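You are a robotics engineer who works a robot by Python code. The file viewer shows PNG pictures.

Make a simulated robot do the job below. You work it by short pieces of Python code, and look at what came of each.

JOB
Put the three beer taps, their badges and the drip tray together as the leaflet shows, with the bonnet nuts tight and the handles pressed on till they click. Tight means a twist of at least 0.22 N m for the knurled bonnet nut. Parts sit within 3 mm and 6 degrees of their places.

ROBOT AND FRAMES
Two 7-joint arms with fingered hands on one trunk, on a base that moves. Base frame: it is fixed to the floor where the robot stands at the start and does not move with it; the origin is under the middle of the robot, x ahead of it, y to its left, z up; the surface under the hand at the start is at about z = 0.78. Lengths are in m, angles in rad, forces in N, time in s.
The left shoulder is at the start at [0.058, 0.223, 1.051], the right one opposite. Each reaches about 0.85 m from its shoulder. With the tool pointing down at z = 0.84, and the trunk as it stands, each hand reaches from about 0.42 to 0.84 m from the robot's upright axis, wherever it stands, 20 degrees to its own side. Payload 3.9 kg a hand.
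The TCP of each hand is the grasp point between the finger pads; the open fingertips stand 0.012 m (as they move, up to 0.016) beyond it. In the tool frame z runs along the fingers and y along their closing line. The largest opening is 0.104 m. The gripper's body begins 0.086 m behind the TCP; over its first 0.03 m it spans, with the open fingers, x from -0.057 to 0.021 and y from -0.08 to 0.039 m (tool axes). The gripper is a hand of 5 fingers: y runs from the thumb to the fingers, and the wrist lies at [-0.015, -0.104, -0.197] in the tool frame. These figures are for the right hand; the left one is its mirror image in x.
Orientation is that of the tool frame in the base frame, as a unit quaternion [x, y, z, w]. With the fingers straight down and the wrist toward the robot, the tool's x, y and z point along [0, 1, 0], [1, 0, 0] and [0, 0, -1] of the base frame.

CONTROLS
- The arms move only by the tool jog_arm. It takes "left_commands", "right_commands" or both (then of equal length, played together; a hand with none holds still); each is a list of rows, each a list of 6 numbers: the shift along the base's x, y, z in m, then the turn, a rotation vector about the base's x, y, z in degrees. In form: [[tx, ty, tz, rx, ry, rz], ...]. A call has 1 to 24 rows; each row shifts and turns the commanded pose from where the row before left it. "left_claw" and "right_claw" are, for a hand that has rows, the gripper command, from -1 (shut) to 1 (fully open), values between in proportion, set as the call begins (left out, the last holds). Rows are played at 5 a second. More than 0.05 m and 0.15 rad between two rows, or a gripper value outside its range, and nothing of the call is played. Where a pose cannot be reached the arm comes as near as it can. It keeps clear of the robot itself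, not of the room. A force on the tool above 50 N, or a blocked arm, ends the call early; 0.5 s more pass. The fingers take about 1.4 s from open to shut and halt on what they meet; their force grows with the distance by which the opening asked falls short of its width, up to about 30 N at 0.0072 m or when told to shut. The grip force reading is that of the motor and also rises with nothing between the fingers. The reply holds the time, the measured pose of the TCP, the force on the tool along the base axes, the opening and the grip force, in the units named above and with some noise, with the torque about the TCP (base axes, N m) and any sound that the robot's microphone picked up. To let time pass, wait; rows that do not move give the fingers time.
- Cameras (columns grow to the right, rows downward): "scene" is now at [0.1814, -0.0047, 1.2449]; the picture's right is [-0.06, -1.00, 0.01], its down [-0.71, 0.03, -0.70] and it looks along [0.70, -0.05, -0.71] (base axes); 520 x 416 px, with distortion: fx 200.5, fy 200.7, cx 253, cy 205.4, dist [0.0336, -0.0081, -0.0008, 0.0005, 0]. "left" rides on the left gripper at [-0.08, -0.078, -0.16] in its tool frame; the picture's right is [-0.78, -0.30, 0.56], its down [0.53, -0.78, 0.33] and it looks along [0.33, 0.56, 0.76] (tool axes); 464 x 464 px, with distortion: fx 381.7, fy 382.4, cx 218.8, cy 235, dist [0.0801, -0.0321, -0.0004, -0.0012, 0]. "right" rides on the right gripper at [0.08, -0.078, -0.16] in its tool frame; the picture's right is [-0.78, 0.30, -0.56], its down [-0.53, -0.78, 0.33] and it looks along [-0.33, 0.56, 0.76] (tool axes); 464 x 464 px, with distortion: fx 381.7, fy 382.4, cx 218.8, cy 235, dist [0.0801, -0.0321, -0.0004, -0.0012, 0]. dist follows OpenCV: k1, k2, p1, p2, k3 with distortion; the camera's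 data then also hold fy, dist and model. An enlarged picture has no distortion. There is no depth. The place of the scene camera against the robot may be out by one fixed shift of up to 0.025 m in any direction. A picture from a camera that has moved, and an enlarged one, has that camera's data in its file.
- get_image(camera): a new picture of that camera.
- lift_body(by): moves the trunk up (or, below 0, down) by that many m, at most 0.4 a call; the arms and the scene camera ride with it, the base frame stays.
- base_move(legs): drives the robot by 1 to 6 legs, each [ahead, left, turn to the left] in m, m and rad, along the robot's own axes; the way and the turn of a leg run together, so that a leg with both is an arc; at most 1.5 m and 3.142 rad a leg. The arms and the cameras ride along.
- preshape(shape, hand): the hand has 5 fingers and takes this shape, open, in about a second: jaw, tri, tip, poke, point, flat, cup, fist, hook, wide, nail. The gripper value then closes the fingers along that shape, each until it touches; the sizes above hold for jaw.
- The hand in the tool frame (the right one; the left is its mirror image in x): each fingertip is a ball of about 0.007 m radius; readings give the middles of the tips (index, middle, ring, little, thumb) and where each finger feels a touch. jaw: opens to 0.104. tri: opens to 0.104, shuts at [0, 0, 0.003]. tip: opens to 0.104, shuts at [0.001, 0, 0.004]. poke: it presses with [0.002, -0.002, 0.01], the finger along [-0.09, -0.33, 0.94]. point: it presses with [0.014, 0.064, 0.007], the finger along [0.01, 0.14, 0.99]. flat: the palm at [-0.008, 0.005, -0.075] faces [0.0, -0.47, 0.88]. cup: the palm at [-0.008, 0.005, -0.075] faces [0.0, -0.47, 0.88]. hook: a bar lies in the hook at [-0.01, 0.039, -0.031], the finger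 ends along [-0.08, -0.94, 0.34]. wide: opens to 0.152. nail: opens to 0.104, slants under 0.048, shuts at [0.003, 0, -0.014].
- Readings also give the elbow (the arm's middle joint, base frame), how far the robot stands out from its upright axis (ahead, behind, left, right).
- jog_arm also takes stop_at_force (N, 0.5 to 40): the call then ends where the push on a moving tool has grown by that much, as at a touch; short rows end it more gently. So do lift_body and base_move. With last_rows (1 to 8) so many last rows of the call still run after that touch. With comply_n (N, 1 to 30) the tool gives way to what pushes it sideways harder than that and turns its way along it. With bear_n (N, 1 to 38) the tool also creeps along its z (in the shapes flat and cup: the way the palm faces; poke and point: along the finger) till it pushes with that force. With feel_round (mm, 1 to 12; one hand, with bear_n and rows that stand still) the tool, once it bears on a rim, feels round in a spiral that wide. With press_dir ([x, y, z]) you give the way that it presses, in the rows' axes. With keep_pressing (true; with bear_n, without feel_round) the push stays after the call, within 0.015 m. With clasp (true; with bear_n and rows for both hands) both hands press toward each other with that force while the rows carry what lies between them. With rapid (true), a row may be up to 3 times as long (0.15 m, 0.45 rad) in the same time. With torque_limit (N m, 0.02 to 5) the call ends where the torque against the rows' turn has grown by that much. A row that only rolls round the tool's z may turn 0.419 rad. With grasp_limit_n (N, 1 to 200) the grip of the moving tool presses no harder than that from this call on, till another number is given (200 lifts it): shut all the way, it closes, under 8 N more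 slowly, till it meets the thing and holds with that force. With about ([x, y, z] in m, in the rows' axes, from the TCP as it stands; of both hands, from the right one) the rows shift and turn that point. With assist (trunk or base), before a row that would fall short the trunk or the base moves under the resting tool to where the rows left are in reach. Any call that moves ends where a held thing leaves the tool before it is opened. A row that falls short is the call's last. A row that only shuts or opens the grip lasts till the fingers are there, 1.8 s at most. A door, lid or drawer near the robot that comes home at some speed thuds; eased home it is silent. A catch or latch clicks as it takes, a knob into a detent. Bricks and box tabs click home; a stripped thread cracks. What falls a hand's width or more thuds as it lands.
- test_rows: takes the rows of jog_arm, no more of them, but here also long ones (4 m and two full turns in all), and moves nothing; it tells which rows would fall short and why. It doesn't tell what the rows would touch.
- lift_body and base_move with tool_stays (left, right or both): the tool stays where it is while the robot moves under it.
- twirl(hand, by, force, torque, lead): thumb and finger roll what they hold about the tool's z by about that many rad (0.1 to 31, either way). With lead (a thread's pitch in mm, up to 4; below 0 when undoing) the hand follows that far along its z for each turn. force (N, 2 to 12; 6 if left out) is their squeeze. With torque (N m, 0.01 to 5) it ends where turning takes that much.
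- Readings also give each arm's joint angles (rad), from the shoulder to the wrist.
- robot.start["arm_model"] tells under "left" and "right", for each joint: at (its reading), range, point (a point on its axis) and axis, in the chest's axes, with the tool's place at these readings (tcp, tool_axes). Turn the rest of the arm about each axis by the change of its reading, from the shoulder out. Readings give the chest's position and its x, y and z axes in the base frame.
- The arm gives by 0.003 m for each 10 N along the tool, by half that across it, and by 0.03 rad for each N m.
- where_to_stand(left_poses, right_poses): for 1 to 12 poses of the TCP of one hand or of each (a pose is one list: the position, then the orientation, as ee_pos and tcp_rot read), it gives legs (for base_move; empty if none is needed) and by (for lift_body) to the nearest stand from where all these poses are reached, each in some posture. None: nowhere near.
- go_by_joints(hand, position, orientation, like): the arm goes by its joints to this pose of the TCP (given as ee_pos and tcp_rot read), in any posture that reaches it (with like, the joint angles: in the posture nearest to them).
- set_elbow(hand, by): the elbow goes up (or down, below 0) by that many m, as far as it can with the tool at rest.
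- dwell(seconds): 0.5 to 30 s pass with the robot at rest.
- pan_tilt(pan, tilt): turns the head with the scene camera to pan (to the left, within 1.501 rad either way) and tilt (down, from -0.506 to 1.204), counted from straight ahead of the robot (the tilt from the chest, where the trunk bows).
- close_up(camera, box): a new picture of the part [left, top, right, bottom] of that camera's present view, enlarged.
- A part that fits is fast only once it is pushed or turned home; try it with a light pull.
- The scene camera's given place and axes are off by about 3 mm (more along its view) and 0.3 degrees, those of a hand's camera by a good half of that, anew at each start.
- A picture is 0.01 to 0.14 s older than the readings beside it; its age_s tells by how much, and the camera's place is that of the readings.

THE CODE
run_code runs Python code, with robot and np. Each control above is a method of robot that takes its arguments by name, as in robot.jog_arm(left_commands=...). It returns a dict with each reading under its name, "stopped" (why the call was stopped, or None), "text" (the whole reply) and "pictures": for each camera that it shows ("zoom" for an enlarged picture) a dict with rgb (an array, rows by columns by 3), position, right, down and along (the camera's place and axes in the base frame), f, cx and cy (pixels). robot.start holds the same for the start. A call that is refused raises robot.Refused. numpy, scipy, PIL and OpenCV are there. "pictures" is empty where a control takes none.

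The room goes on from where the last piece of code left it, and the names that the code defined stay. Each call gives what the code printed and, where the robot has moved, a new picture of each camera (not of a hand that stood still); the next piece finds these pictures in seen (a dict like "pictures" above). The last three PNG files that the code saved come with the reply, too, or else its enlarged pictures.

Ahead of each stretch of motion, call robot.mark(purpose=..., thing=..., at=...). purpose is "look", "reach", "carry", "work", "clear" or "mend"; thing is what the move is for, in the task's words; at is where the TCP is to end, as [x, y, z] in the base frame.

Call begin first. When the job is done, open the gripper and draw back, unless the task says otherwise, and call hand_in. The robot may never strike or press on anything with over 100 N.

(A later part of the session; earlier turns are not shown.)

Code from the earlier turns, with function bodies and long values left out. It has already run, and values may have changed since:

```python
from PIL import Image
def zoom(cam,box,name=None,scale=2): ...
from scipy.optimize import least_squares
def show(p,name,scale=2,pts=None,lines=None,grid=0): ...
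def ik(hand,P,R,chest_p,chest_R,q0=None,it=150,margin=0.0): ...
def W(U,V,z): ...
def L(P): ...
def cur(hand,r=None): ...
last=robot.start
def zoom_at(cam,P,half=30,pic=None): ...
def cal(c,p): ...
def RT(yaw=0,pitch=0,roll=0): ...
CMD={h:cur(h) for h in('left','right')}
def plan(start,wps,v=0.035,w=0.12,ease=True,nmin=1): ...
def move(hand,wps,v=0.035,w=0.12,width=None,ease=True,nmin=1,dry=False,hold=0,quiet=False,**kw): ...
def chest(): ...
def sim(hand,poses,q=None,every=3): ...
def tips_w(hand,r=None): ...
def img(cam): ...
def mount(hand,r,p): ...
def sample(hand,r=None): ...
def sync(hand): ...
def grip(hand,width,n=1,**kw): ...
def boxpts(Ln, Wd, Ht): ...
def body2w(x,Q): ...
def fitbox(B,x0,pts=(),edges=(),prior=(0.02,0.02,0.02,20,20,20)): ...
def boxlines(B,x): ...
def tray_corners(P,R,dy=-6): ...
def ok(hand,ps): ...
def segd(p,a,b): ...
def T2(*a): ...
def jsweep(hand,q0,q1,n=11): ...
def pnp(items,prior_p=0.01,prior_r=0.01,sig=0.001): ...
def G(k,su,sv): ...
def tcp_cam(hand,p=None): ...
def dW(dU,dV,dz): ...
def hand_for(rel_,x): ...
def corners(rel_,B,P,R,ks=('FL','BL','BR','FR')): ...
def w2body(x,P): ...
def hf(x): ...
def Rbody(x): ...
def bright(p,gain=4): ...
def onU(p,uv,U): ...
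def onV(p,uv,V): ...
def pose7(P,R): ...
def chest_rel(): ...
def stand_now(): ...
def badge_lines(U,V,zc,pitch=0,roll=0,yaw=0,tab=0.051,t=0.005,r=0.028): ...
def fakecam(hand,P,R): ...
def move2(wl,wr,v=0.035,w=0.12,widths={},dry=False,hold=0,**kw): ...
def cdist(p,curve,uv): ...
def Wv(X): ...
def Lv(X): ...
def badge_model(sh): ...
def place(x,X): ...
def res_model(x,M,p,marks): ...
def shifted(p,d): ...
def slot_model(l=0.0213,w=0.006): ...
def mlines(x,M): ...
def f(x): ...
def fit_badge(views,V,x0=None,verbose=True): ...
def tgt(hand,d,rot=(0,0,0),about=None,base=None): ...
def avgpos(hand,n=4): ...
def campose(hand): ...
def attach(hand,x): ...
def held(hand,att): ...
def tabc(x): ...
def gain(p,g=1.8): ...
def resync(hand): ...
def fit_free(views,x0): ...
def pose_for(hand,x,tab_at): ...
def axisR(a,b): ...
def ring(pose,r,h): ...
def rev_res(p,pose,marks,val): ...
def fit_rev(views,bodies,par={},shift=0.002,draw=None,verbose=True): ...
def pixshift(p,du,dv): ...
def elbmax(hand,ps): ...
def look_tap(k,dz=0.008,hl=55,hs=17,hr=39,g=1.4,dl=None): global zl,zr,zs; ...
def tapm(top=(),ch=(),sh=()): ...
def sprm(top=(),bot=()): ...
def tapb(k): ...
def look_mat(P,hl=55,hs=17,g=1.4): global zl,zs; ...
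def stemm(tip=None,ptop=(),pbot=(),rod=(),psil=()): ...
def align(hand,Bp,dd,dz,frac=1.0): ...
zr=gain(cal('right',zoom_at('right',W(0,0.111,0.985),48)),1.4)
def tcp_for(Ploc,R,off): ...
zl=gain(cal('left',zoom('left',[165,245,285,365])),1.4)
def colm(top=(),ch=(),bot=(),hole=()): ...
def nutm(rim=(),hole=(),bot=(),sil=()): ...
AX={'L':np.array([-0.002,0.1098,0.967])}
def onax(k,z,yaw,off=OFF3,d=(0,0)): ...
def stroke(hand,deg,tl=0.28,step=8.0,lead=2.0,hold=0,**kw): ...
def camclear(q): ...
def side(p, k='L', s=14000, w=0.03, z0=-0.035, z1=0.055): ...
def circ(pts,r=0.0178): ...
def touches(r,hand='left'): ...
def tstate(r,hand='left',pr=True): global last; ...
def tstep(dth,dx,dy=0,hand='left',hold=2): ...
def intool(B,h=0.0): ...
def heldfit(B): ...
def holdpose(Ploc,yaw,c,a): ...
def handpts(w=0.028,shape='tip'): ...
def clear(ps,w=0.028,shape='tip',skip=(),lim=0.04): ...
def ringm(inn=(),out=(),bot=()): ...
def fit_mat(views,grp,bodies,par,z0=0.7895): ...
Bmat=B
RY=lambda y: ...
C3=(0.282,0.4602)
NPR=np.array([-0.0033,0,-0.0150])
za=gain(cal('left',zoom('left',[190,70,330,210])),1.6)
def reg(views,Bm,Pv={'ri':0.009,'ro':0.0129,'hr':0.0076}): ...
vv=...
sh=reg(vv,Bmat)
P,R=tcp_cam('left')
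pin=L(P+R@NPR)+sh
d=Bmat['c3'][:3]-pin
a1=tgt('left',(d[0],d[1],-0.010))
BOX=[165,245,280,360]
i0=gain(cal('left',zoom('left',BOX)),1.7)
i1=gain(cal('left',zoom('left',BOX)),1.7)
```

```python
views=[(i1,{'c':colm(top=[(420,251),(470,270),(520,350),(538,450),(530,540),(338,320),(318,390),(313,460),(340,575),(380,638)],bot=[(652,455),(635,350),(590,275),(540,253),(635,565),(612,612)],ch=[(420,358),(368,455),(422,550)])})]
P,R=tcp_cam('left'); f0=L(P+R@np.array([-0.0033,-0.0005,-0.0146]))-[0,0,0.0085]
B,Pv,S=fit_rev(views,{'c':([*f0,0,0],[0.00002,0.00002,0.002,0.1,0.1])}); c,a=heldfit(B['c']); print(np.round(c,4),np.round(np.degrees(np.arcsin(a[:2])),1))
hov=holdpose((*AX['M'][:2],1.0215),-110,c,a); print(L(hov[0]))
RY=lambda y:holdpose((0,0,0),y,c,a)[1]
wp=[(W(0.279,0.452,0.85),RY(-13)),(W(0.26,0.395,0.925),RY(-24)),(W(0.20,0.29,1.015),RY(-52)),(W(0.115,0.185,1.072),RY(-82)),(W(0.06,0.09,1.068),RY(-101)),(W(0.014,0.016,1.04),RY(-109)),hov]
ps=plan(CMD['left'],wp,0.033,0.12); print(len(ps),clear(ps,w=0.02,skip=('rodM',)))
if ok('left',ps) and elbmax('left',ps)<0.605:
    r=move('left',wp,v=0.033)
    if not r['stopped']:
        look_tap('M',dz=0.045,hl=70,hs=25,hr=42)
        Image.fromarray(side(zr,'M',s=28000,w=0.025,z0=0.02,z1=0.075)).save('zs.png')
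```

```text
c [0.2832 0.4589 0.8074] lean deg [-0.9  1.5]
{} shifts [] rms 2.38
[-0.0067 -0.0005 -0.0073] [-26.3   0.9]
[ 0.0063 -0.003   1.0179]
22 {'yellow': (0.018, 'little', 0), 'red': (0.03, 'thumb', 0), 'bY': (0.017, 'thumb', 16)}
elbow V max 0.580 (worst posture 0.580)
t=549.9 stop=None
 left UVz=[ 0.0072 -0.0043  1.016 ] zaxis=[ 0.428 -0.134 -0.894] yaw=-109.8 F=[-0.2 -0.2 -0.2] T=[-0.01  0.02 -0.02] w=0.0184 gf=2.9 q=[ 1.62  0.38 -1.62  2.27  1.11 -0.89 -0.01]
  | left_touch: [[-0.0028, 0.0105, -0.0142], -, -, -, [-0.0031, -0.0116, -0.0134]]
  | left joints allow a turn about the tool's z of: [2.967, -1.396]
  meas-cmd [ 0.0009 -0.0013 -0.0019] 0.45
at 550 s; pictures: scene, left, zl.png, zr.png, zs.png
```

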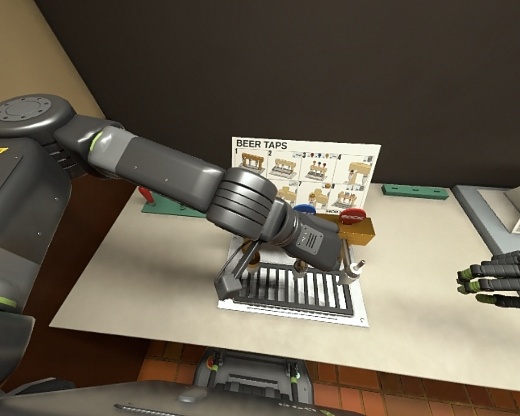

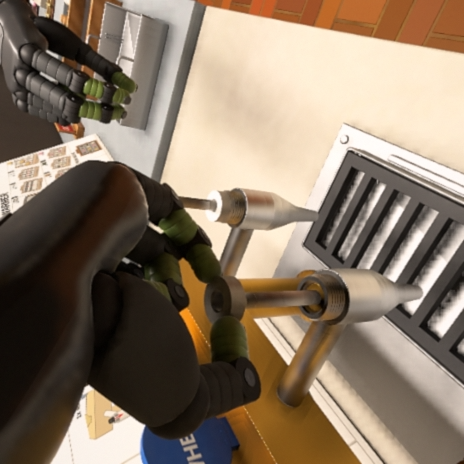

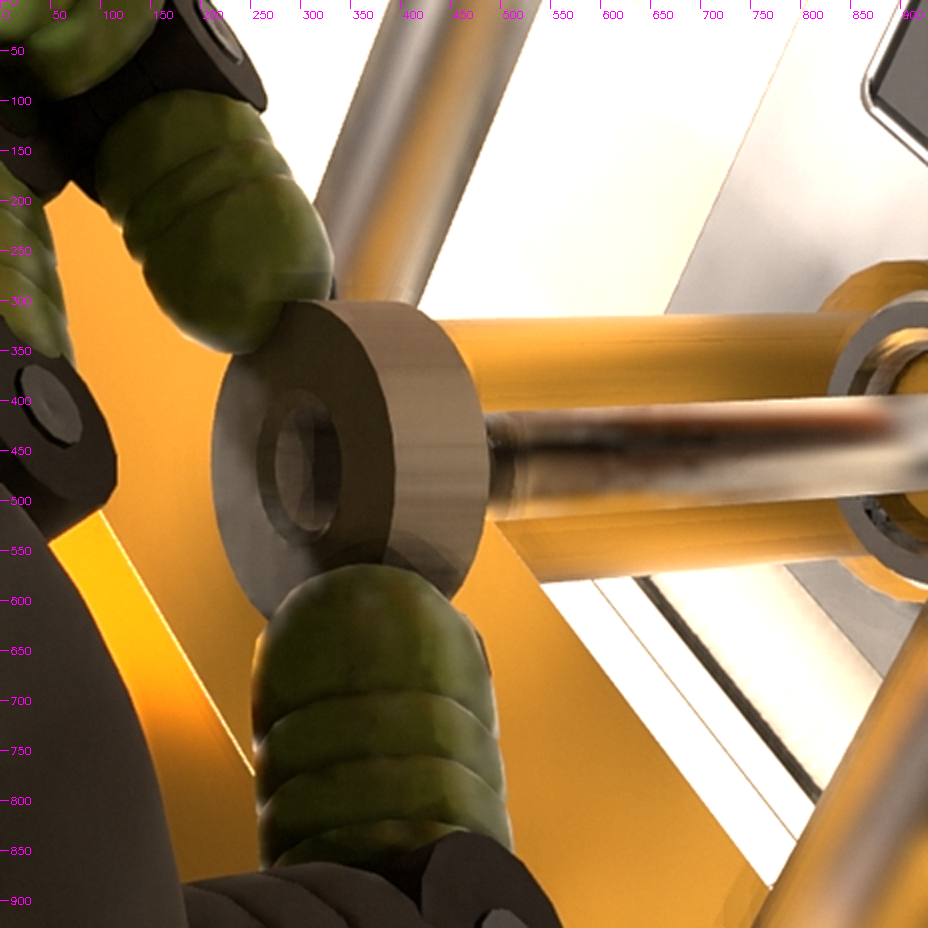

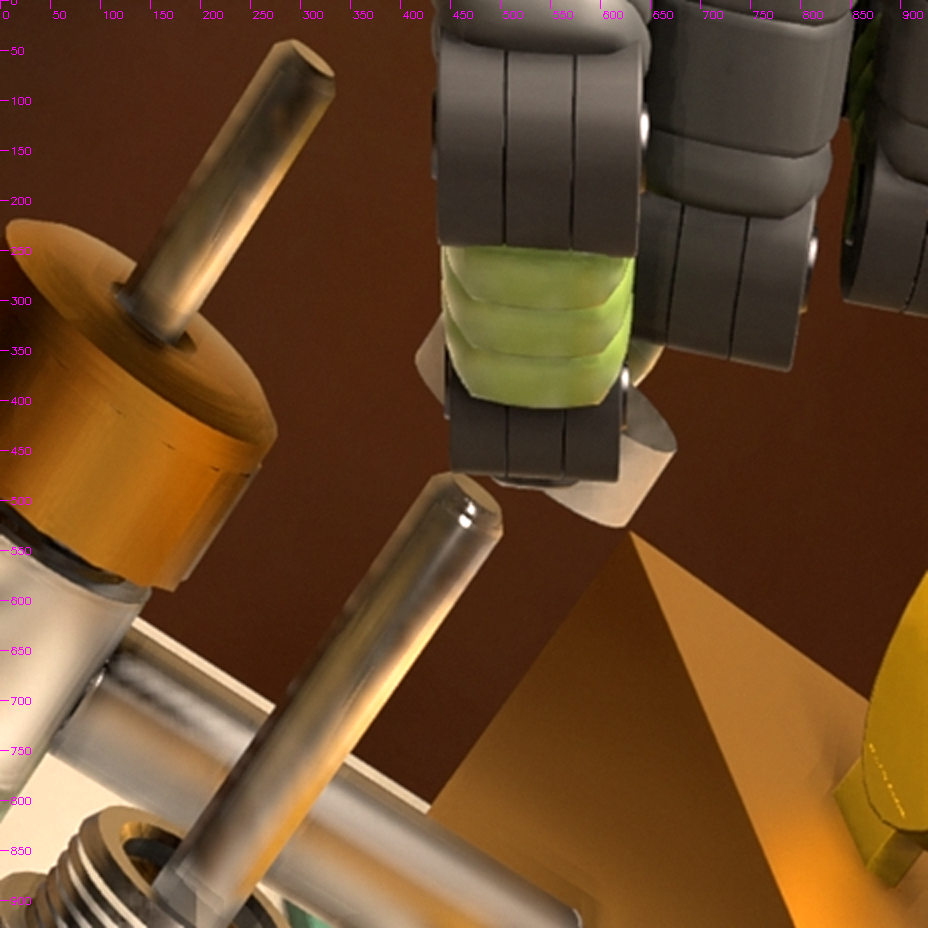

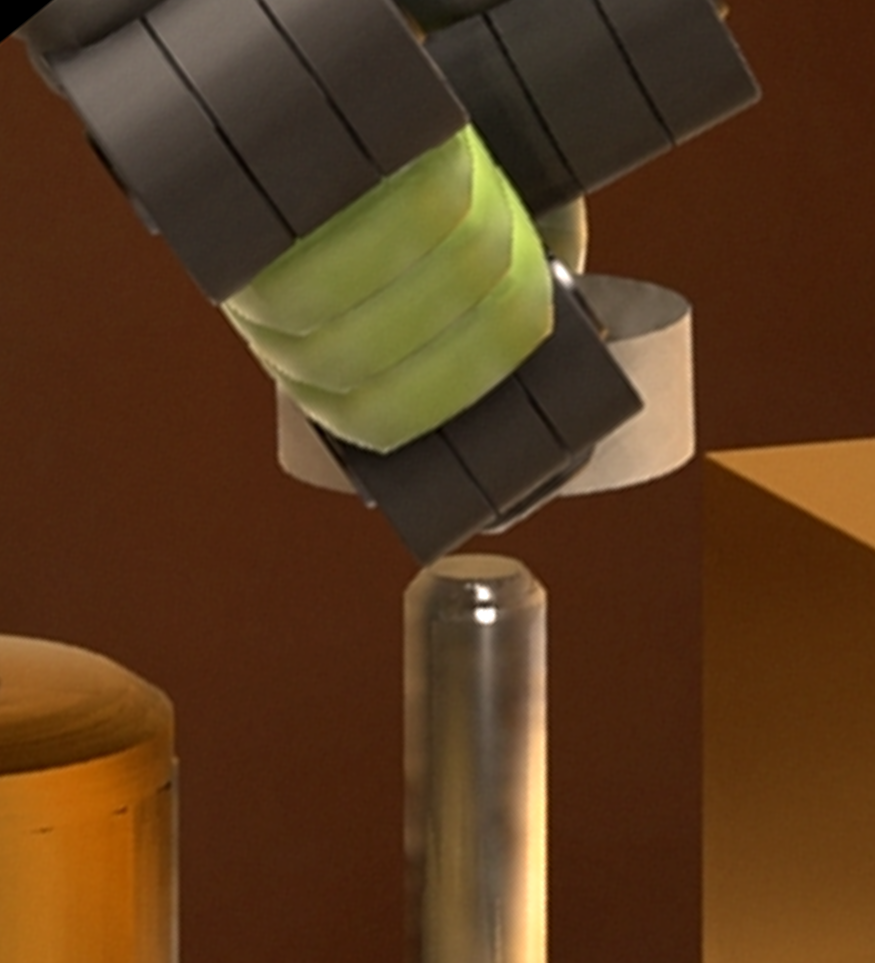

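```python
views=[(zl,{'c':colm(top=[(305,300),(345,318),(385,390),(395,470),(388,545),(232,355),(215,410),(211,470),(235,570),(265,618)],bot=[(490,465),(478,385),(440,325),(400,302),(475,560),(455,595)],ch=[(298,388),(257,465),(303,545),(342,465)]),
 's':stemm(rod=[(550,411),(700,403),(820,397),(550,517),(700,505),(820,497)])}),
(zr,{'c':colm(top=[(677,445),(668,420),(640,392),(630,428)],bot=[(415,358),(425,385),(560,500),(600,522),(625,524)]),
 's':stemm(tip=(476,494),rod=[(400,525),(300,675),(200,818),(480,567),(380,710),(280,858)])})]
B,Pv,S=fit_rev(views,{'s':([*AX['M'][:2],0.9445,0,0],[0.002,0.002,0.002,0.01,0.01]),'c':([*AX['M'][:2],1.021,0,0],[0.01,0.01,0.003,0.1,0.1])},draw=[0,1],shift=0.005)
top=B['s'][:3]+axisR(*B['s'][3:])[:,2]*0.070
dd=B['c'][:3]-top; print('rod top',np.round(top,4),'collar - rod top',np.round(dd,4)); print(intool(B['c'],0))
```

```text
s [-0.     -0.0011  0.9417] lean deg [-0.2  0.3]
c [-0.0002 -0.002   1.0188] lean deg [-1.7  0.5]
{} shifts [-0.0021 -0.0023  0.0015] rms 1.66
rod top [-0.0002 -0.0007  1.0117] collar - rod top [ 0.     -0.0012  0.0071]
(array([-0.005 ,  0.001 , -0.0043]), array([-24. ,   1.1]))
at 550 s; pictures: f0.png, f1.png
```

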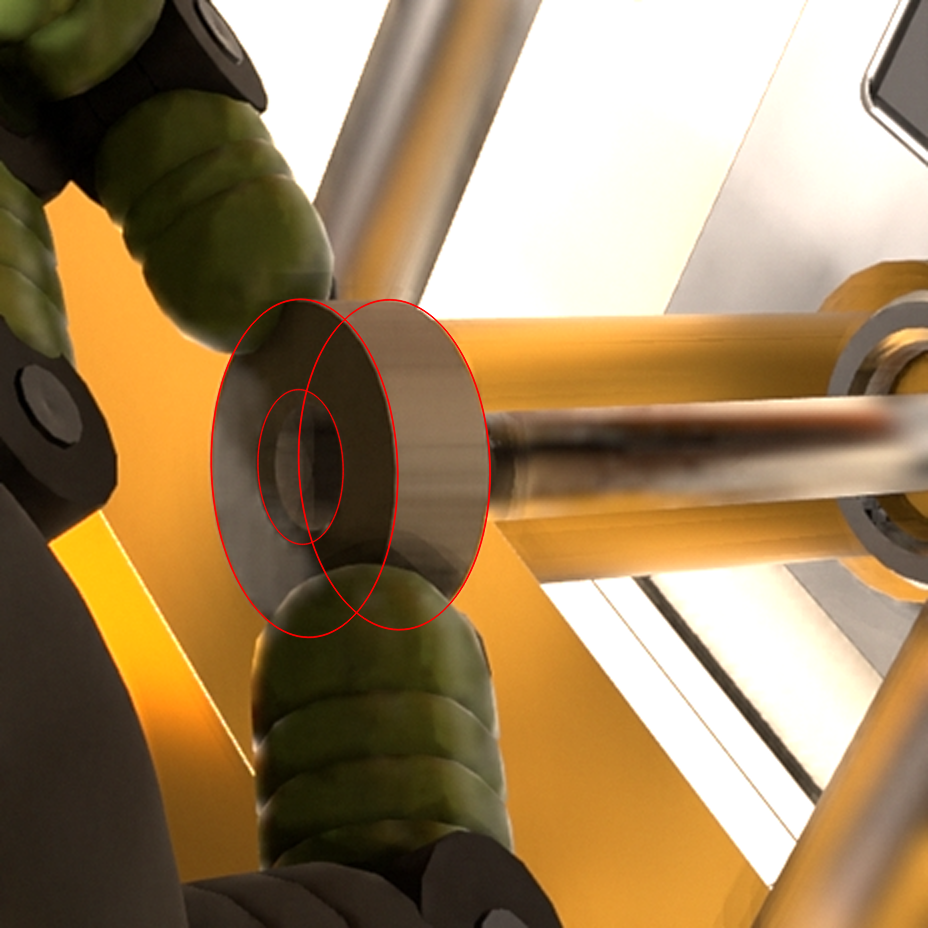

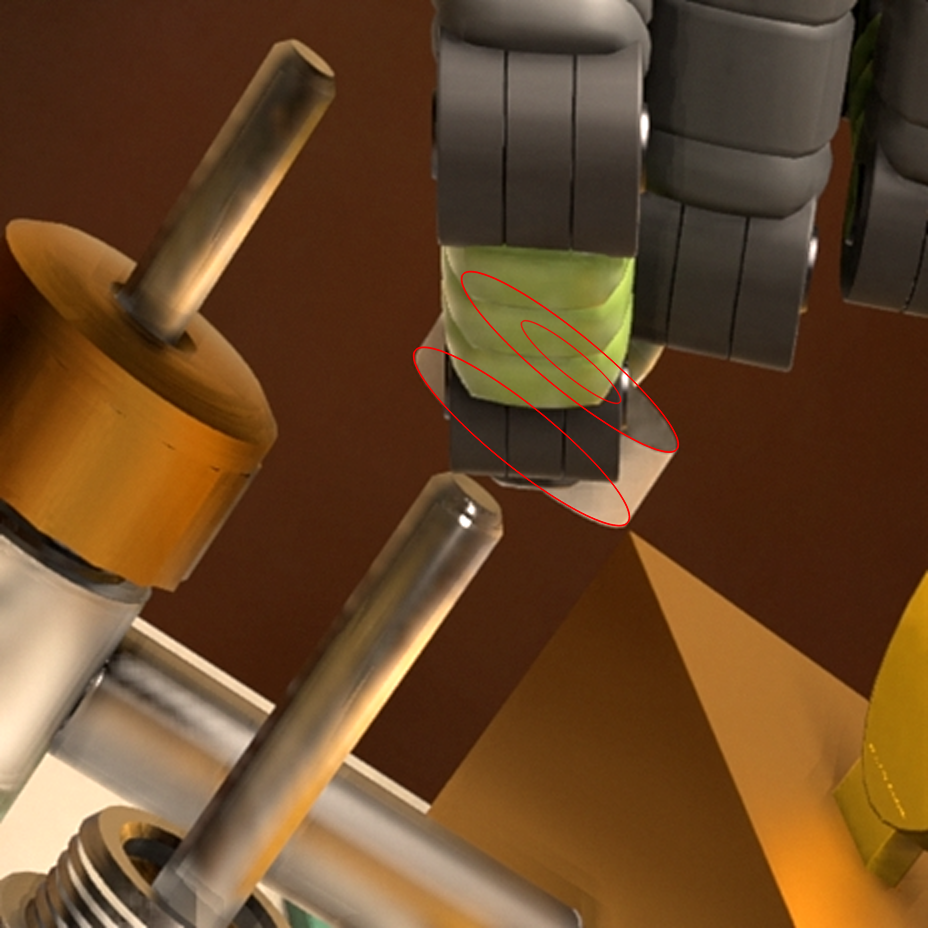

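```python
a1=tgt('left',(-0.0001,0.001,-0.004))
r=move('left',[a1,tgt('left',(0,0,-0.007),base=a1),tgt('left',(0,0,-0.021),base=a1)],v=0.003,ease=False,stop_at_force=2.5)
look_tap('M',dz=0.03,hl=80,hs=25,hr=50)
```

```text
t=552.3 stop=None
 left UVz=[ 0.0066 -0.0029  0.9909] zaxis=[ 0.428 -0.136 -0.894] yaw=-109.8 F=[-0.2 -0.2 -0.4] T=[ 0.01 -0.    0.01] w=0.0184 gf=3.3 q=[ 1.56  0.38 -1.66  2.27  1.02 -0.87 -0.01]
  | left_touch: [[-0.0031, 0.0111, -0.0142], -, -, -, [-0.0024, -0.0117, -0.0131]]
  | left joints allow a turn about the tool's z of: [2.793, -1.571]
  meas-cmd [ 0.0004 -0.0009 -0.002 ] 0.39
at 552 s; pictures: scene, left, zl.png, zs.png, zr.png
```

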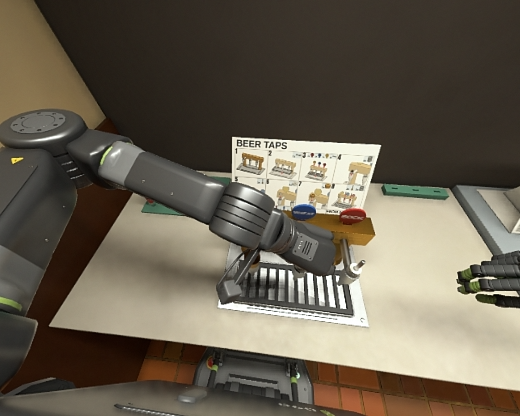

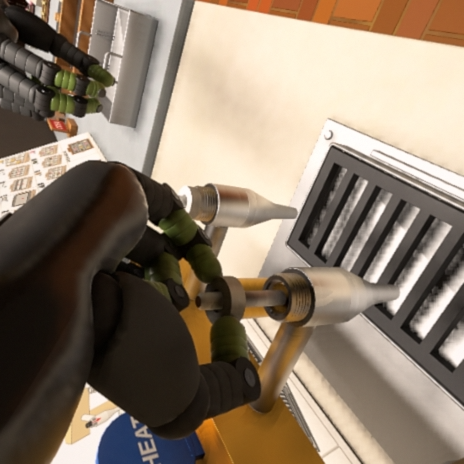

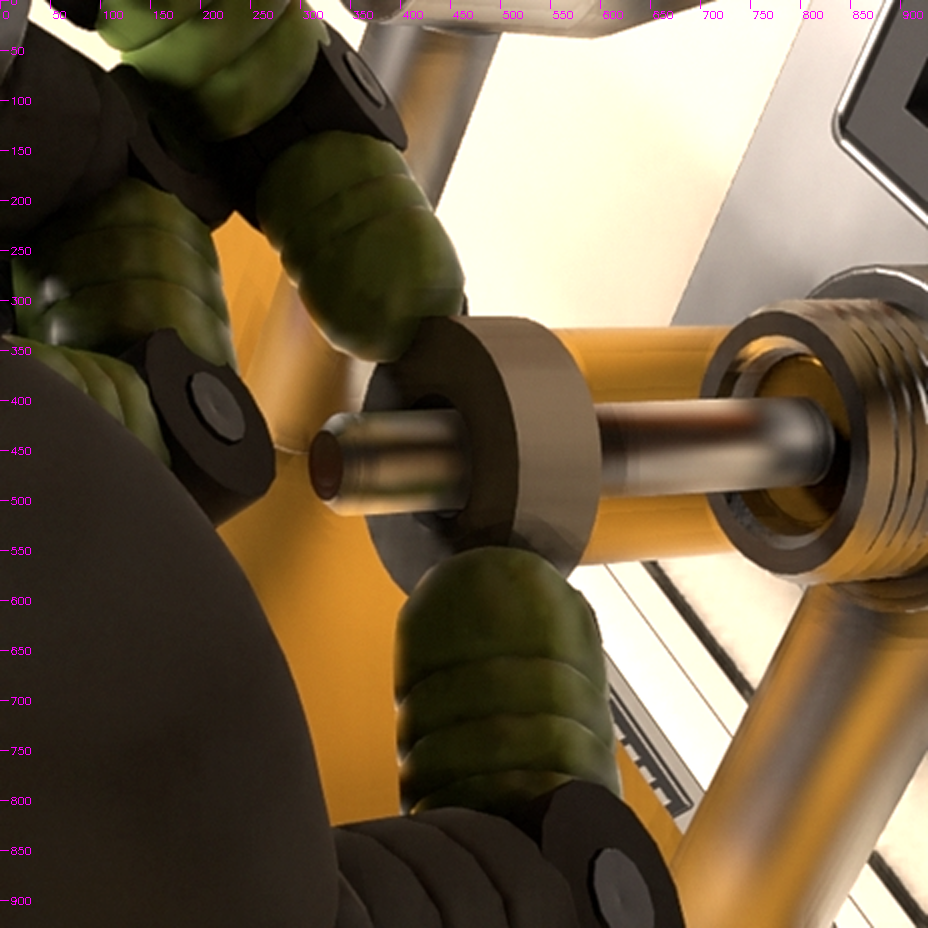

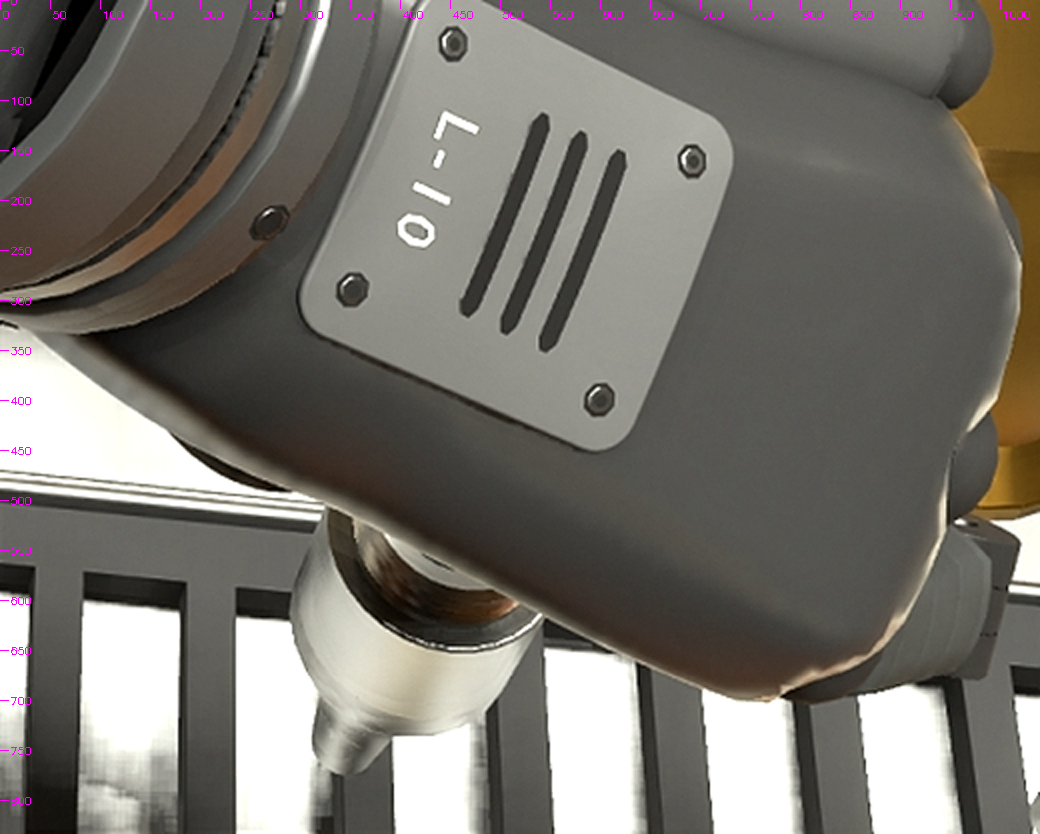

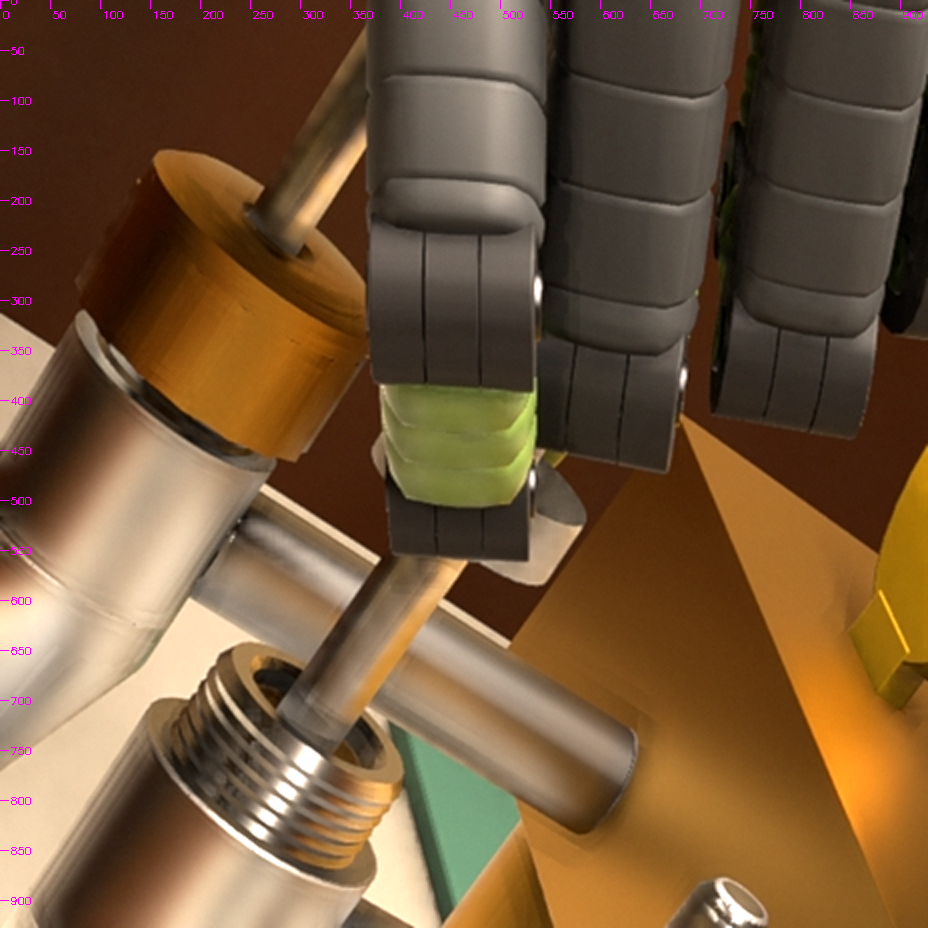

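```python
robot.mark(purpose='clear',thing='collar',at=list(map(float,CMD['left'][0]+[0,0,0.012])))
r=move('left',[tgt('left',(0,0,0.003)),tgt('left',(0,0,0.012))],v=0.003,ease=False,width=0.036)
look_tap('M',dz=0.01,hl=80,hs=25,hr=50)
for k,q0 in (('M',[1.61,0.39,-1.62,2.28,1.03,-0.98,0.83]),('R',[1.59,-0.02,-1.66,1.93,1.0,-1.09,0.97])):
    out=[]
    for rng in (np.arange(-65,21,15),np.arange(-80,-201,-15)):
        q=np.array(q0)
        for y in rng:
            P,R=onax(k,0.975,y); q,e=ik('left',P,R,*chest(),q,60,0.0); out.append((y,np.round(q,2),round(e,4),camclear(q)[1],np.round(L(P+R@np.array([-0.08,-0.078,-0.16])),3),clear([(P,R)],0.048,'tri',skip=('rod'+k,),lim=0.03)))
    print(k)
    for o in sorted(out,key=lambda o:-o[0]): print(*o)
```

```text
t=553.5 stop=None
 left UVz=[ 0.0065 -0.0021  1.0032] zaxis=[ 0.428 -0.136 -0.894] yaw=-109.8 F=[ 0.3 -1.2  0.1] T=[-0.03  0.01 -0.01] w=0.0364 gf=0.2 q=[ 1.58  0.39 -1.64  2.28  1.06 -0.88 -0.01]
  | left joints allow a turn about the tool's z of: [2.967, -1.571]
  meas-cmd [ 0.0003 -0.0001 -0.0017] 0.39
M
10 [ 1.51 -0.1  -1.64  2.11  0.99 -2.01  2.28] 0.0001 0.0913 [-0.065 -0.091  1.135] {}
-5 [ 1.47 -0.01 -1.62  2.19  0.86 -1.91  2.01] 0.0001 0.0776 [-0.087 -0.072  1.135] {}
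-20 [ 1.5   0.08 -1.64  2.25  0.82 -1.71  1.78] 0.0002 0.0564 [-0.103 -0.047  1.135] {}
-35 [ 1.52  0.18 -1.66  2.28  0.81 -1.5   1.53] 0.0 0.0355 [-0.112 -0.02   1.135] {'bB': (0.025, 'little', 0)}
-50 [ 1.54  0.27 -1.67  2.28  0.86 -1.27  1.25] 0.0 0.0382 [-0.113  0.009  1.135] {'bB': (0.018, 'little', 0)}
-65 [ 1.56  0.33 -1.68  2.24  0.97 -1.06  0.93] 0.0001 0.0627 [-0.107  0.038  1.135] {'bB': (0.018, 'little', 0)}
-80 [ 1.6   0.36 -1.71  2.17  1.18 -0.87  0.55] 0.0001 0.0858 [-0.094  0.064  1.135] {'bB': (0.022, 'little', 0)}
-95 [ 1.63  0.36 -1.73  2.08  1.48 -0.78  0.08] 0.0 0.1008 [-0.074  0.085  1.135] {}
-110 [ 1.6   0.34 -1.7   1.98  1.76 -0.84 -0.38] 0.0001 0.1054 [-0.05   0.101  1.135] {'bB': (0.029, 'body', 0)}
-125 [ 1.55  0.29 -1.64  1.86  1.94 -0.99 -0.75] 0.0 0.0994 [-0.022  0.11   1.135] {'bB': (0.022, 'body', 0)}
-140 [ 1.52  0.22 -1.61  1.75  2.05 -1.16 -1.04] 0.0002 0.0852 [0.007 0.111 1.135] {'bB': (0.019, 'body', 0)}
-155 [ 1.51  0.14 -1.59  1.65  2.11 -1.33 -1.29] 0.0001 0.0669 [0.035 0.105 1.135] {'bB': (0.018, 'thumb', 0)}
-170 [ 1.51  0.06 -1.59  1.55  2.14 -1.49 -1.51] 0.0001 0.0497 [0.061 0.092 1.135] {'bB': (0.01, 'thumb', 0)}
-185 [ 1.51 -0.03 -1.59  1.47  2.14 -1.64 -1.72] 0.0 0.0409 [0.082 0.073 1.135] {'bB': (0.008, 'thumb', 0)}
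-200 [ 1.52 -0.1  -1.61  1.42  2.11 -1.77 -1.92] 0.0001 0.0455 [0.098 0.048 1.135] {'bB': (0.014, 'thumb', 0)}
R
10 [ 1.48 -0.4  -1.62  1.69  0.94 -1.97  2.16] 0.0001 0.0856 [-0.064 -0.202  1.135] {'bR': (0.029, 'index', 0)}
-5 [ 1.51 -0.32 -1.64  1.8   0.9  -1.82  1.97] 0.0001 0.0702 [-0.086 -0.182  1.135] {'bR': (0.029, 'middle', 0)}
-20 [ 1.54 -0.24 -1.65  1.88  0.87 -1.65  1.76] 0.0002 0.0503 [-0.102 -0.158  1.135] {'bR': (0.029, 'middle', 0)}
-35 [ 1.55 -0.15 -1.66  1.93  0.86 -1.46  1.54] 0.0 0.0318 [-0.111 -0.13   1.135] {'bR': (0.024, 'little', 0)}
-50 [ 1.56 -0.08 -1.66  1.95  0.9  -1.26  1.28] 0.0 0.0358 [-0.112 -0.101  1.135] {'bR': (0.017, 'little', 0)}
-65 [ 1.57 -0.02 -1.67  1.92  1.   -1.07  0.97] 0.0 0.0598 [-0.106 -0.073  1.135] {'bR': (0.017, 'little', 0)}
-80 [ 1.58  0.02 -1.68  1.87  1.19 -0.9   0.6 ] 0.0001 0.0835 [-0.093 -0.047  1.135] {'bR': (0.021, 'little', 0)}
-95 [ 1.59  0.02 -1.68  1.78  1.46 -0.82  0.14] 0.0 0.0999 [-0.073 -0.025  1.135] {}
-110 [ 1.54  0.   -1.63  1.67  1.71 -0.89 -0.32] 0.0001 0.1055 [-0.049 -0.01   1.135] {'bR': (0.029, 'body', 0)}
-125 [ 1.49 -0.05 -1.58  1.55  1.88 -1.04 -0.7 ] 0.0001 0.099 [-0.021 -0.001  1.135] {'bR': (0.022, 'body', 0)}
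-140 [ 1.47 -0.12 -1.54  1.41  1.98 -1.22 -1.02] 0.0 0.0829 [0.008 0.001 1.135] {'bR': (0.019, 'body', 0)}
-155 [ 1.46 -0.2  -1.53  1.26  2.04 -1.4  -1.29] 0.0 0.0616 [ 0.036 -0.005  1.135] {'bR': (0.017, 'thumb', 0)}
-170 [ 1.46 -0.3  -1.53  1.12  2.07 -1.57 -1.55] 0.0 0.0425 [ 0.062 -0.018  1.135] {'bR': (0.009, 'thumb', 0)}
-185 [ 1.47 -0.4  -1.54  0.98  2.07 -1.74 -1.79] 0.0 0.0385 [ 0.083 -0.038  1.135] {'bR': (0.007, 'thumb', 0)}
-200 [ 1.5  -0.4  -1.57  1.03  2.06 -1.81 -1.99] 0.018 0.0498 [ 0.099 -0.062  1.135] {'bR': (0.013, 'thumb', 0)}
at 554 s; pictures: scene, left, zl.png, zs.png, zr.png
```

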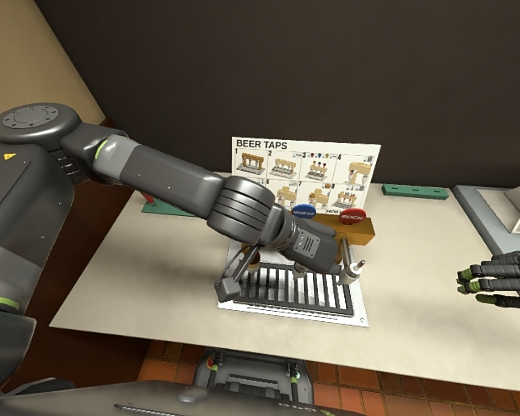

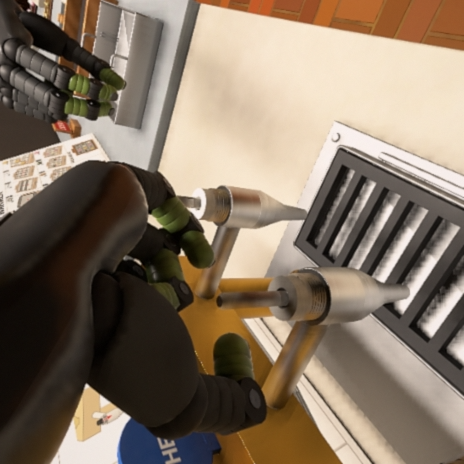

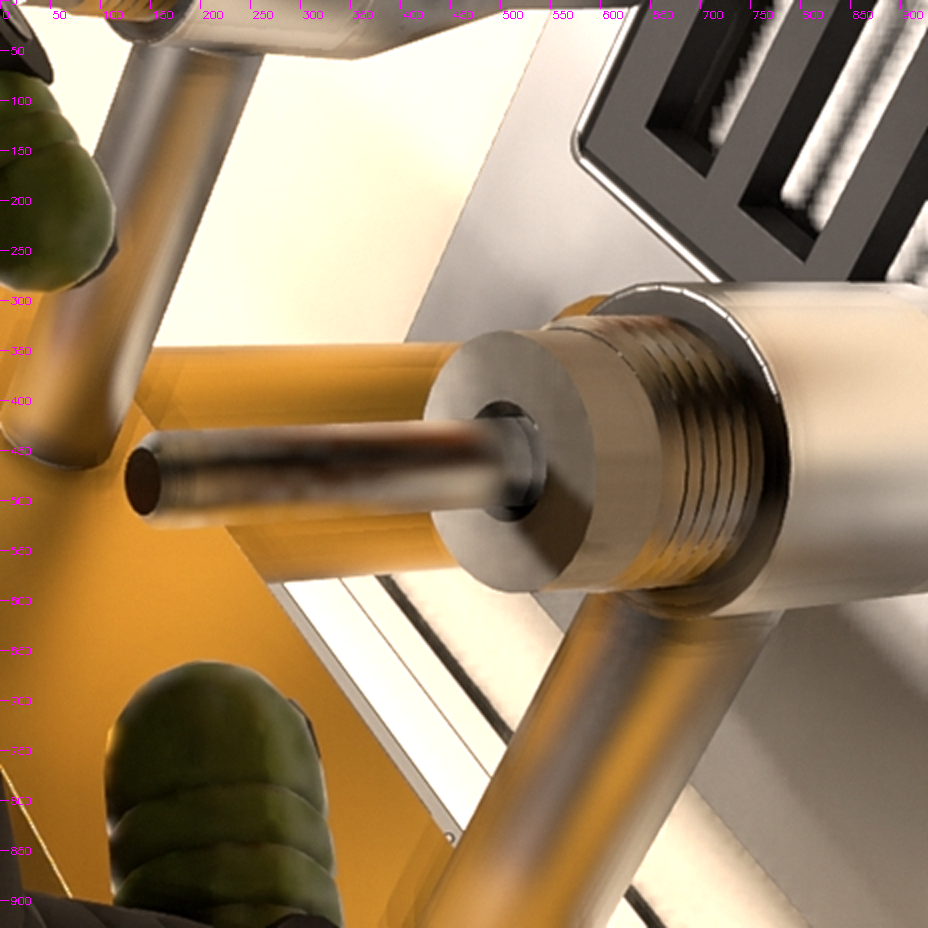

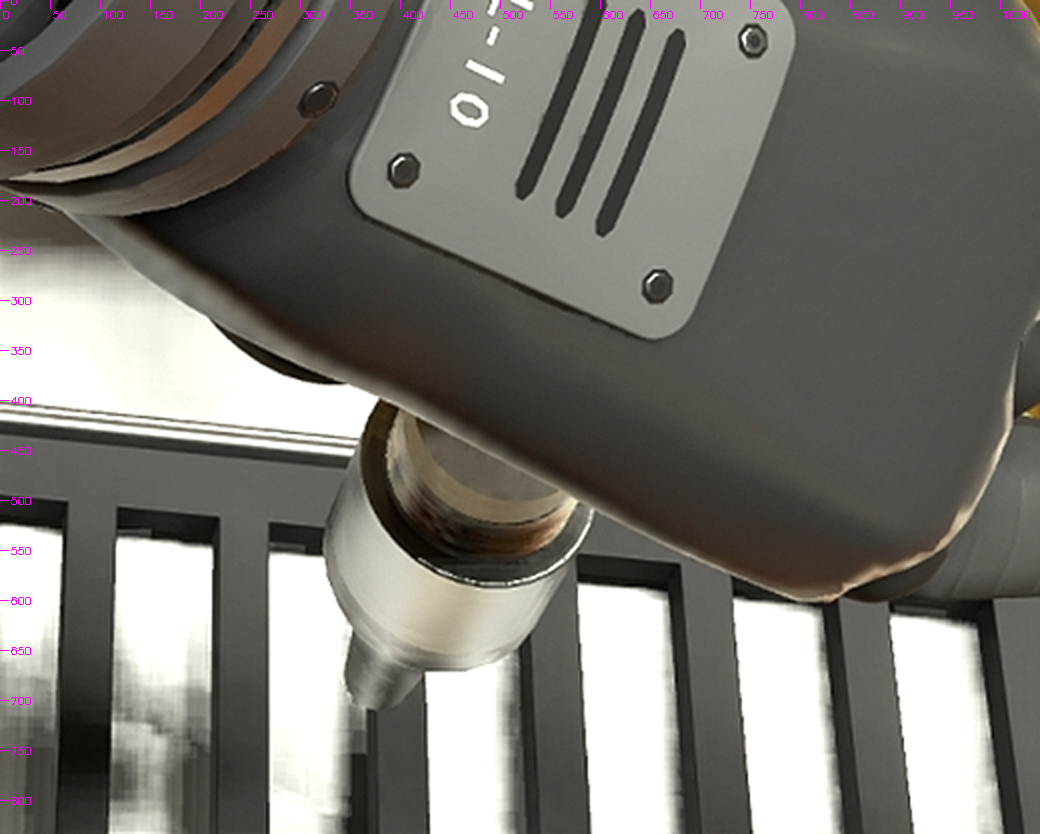

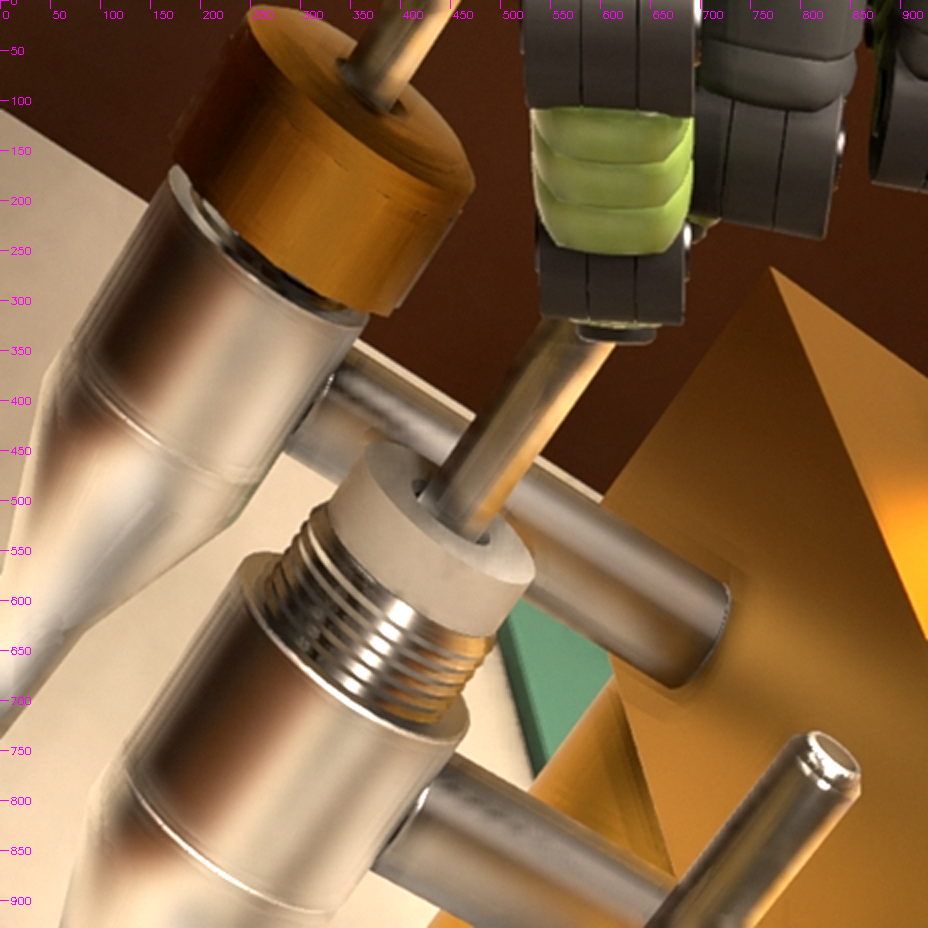

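```python
print(cur('left'))
print(CMD)
```

```text
(array([ 0.2529, -0.0815,  1.0032]), array([[ 0.8724, -0.2082,  0.4421],
       [-0.1944, -0.9779, -0.0769],
       [ 0.4484, -0.0188, -0.8936]]))
{'left': (array([ 0.2526, -0.0815,  1.0049]), array([[ 0.8754, -0.2078,  0.4365],
       [-0.1929, -0.9781, -0.0787],
       [ 0.4432, -0.0153, -0.8963]])), 'right': (array([ 0.259 , -0.3811,  0.9996]), array([[-0.9769,  0.1961,  0.0849],
       [ 0.2137,  0.8932,  0.3956],
       [ 0.0017,  0.4046, -0.9145]]))}
at 554 s; pictures: none, as the robot has not moved
```

```python
ps_=robot.get_image(camera='scene')['pictures']['scene']; show(ps_,'scene.png',2)
z=zoom_at('scene',W(0.28,0.29,0.80),34); show(gain(z,1.3),'zs.png',2,grid=50)
pr=robot.get_image(camera='right')['pictures']['right']; show(pr,'r.png',2)
```

```text
at 554 s; pictures: scene.png, zs.png, r.png
```

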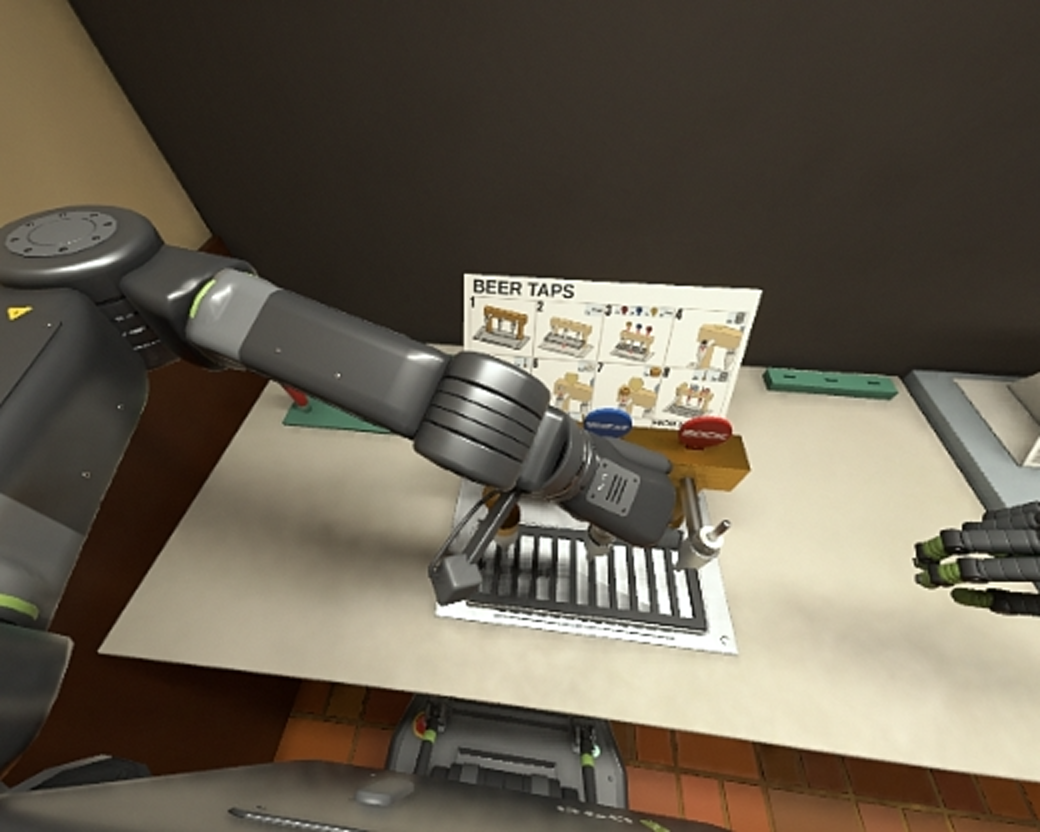

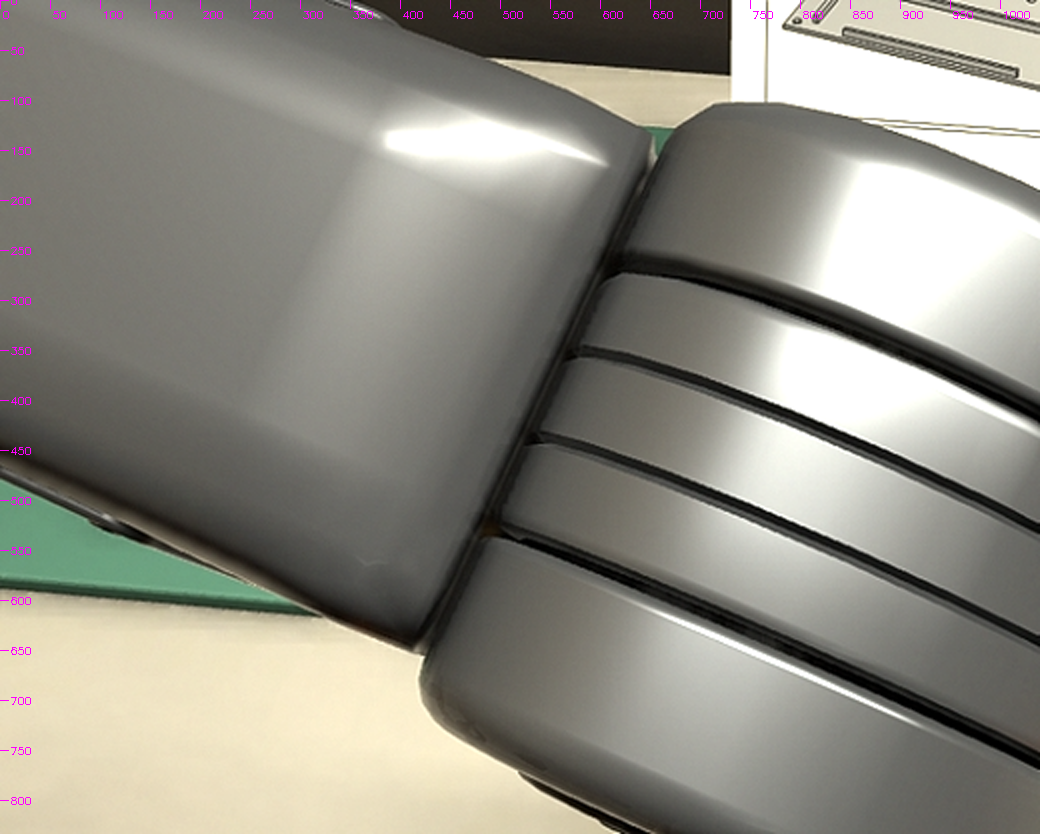

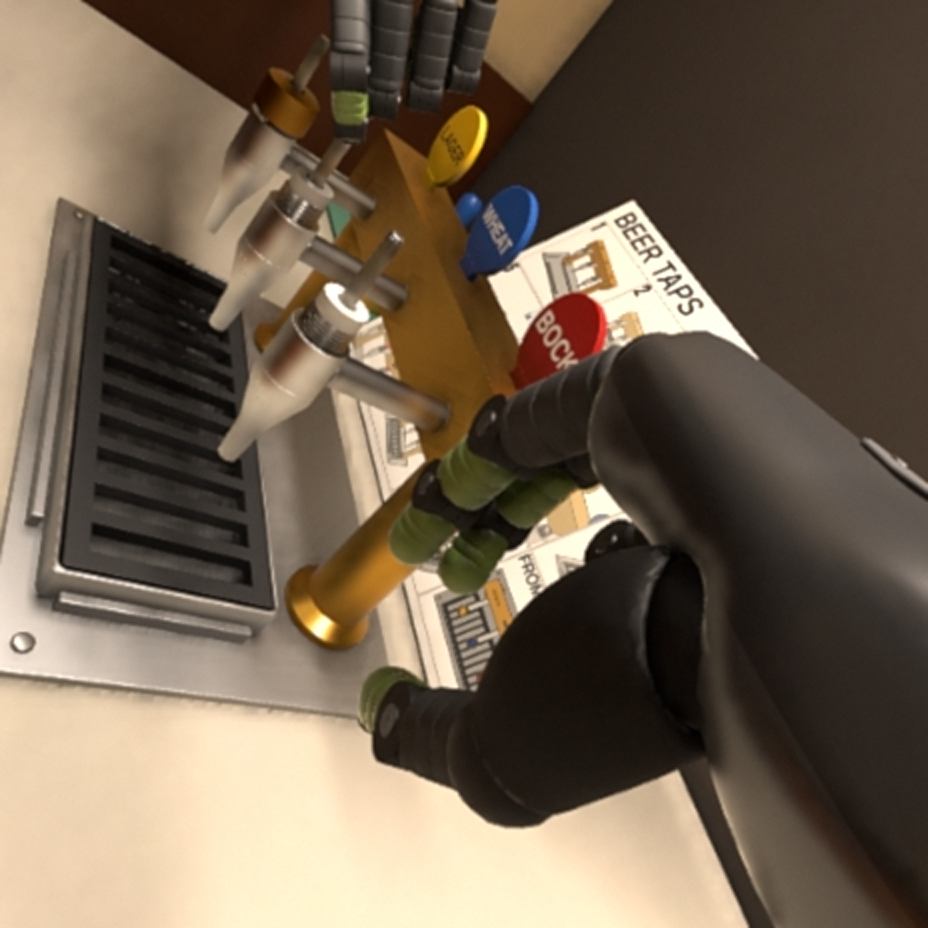

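```python
resync('left')
N3=np.array([0.238,0.290]); N2=np.array([0.320,0.287])
P0,R0=CMD['left']; l0=L(P0); print(l0)
wps=[(W(l0[0],l0[1]+0.002,1.035),RT(-108,0,24)),
     (W(0.03,0.08,1.066),RT(-90,0,12)),
     (W(0.075,0.19,1.062),RT(-70,0,3)),
     (W(0.165,0.265,1.01),RT(-55)),
     (W(0.228,0.292,0.925),RT(-46)),
     (W(0.238,0.292,0.865),RT(-45))]
ps=plan(CMD['left'],wps,0.033,0.12); print(len(ps), ok('left',ps), elbmax('left',ps), clear(ps,0.036,'tip'))
print(clear(ps[-1:],0.104,'tri',lim=0.2))
sim('left',ps)
```

```text
[ 0.0062 -0.0025  1.0036]
elbow V max 0.582 (worst posture 0.582)
19 True 0.5823017587650757 {'bY': (0.02, 'index', 7), 'rodM': (0.014, 'index', 0)}
{'yellow': (0.161, 'body', 0), 'red': (0.138, 'body', 0), 'rodL': (0.18, 'cam', 0), 'bY': (0.119, 'cam', 0)}
0 0.0001 [ 1.62  0.4  -1.61  2.27  1.15 -0.88 -0.02] tcp [ 0.006 -0.002  1.02 ] elb [0.043 0.413 1.218] wr [-0.028  0.118  1.206]
3 0.0001 [ 1.71  0.56 -1.51  2.28  1.42 -0.96  0.07] tcp [0.021 0.05  1.063] elb [0.02  0.46  1.245] wr [-0.008  0.159  1.256]
6 0.0001 [ 1.7   0.86 -1.49  2.28  1.58 -1.    0.05] tcp [0.052 0.141 1.065] elb [-0.039  0.539  1.236] wr [0.022 0.243 1.262]
9 0.0 [ 1.66  1.05 -1.5   2.16  1.66 -1.01 -0.03] tcp [0.099 0.219 1.053] elb [-0.087  0.579  1.223] wr [0.063 0.317 1.251]
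12 0.0 [ 1.56  1.06 -1.56  1.93  1.62 -0.92 -0.1 ] tcp [0.17  0.268 1.006] elb [-0.089  0.58   1.205] wr [0.121 0.361 1.203]
15 0.0 [ 1.44  0.97 -1.62  1.7   1.53 -0.77 -0.1 ] tcp [0.226 0.292 0.93 ] elb [-0.068  0.564  1.177] wr [0.165 0.378 1.128]
18 0.0 [ 1.33  0.91 -1.65  1.59  1.48 -0.64 -0.12] tcp [0.238 0.292 0.865] elb [-0.057  0.55   1.151] wr [0.175 0.377 1.062]
at 554 s; pictures: scene
```

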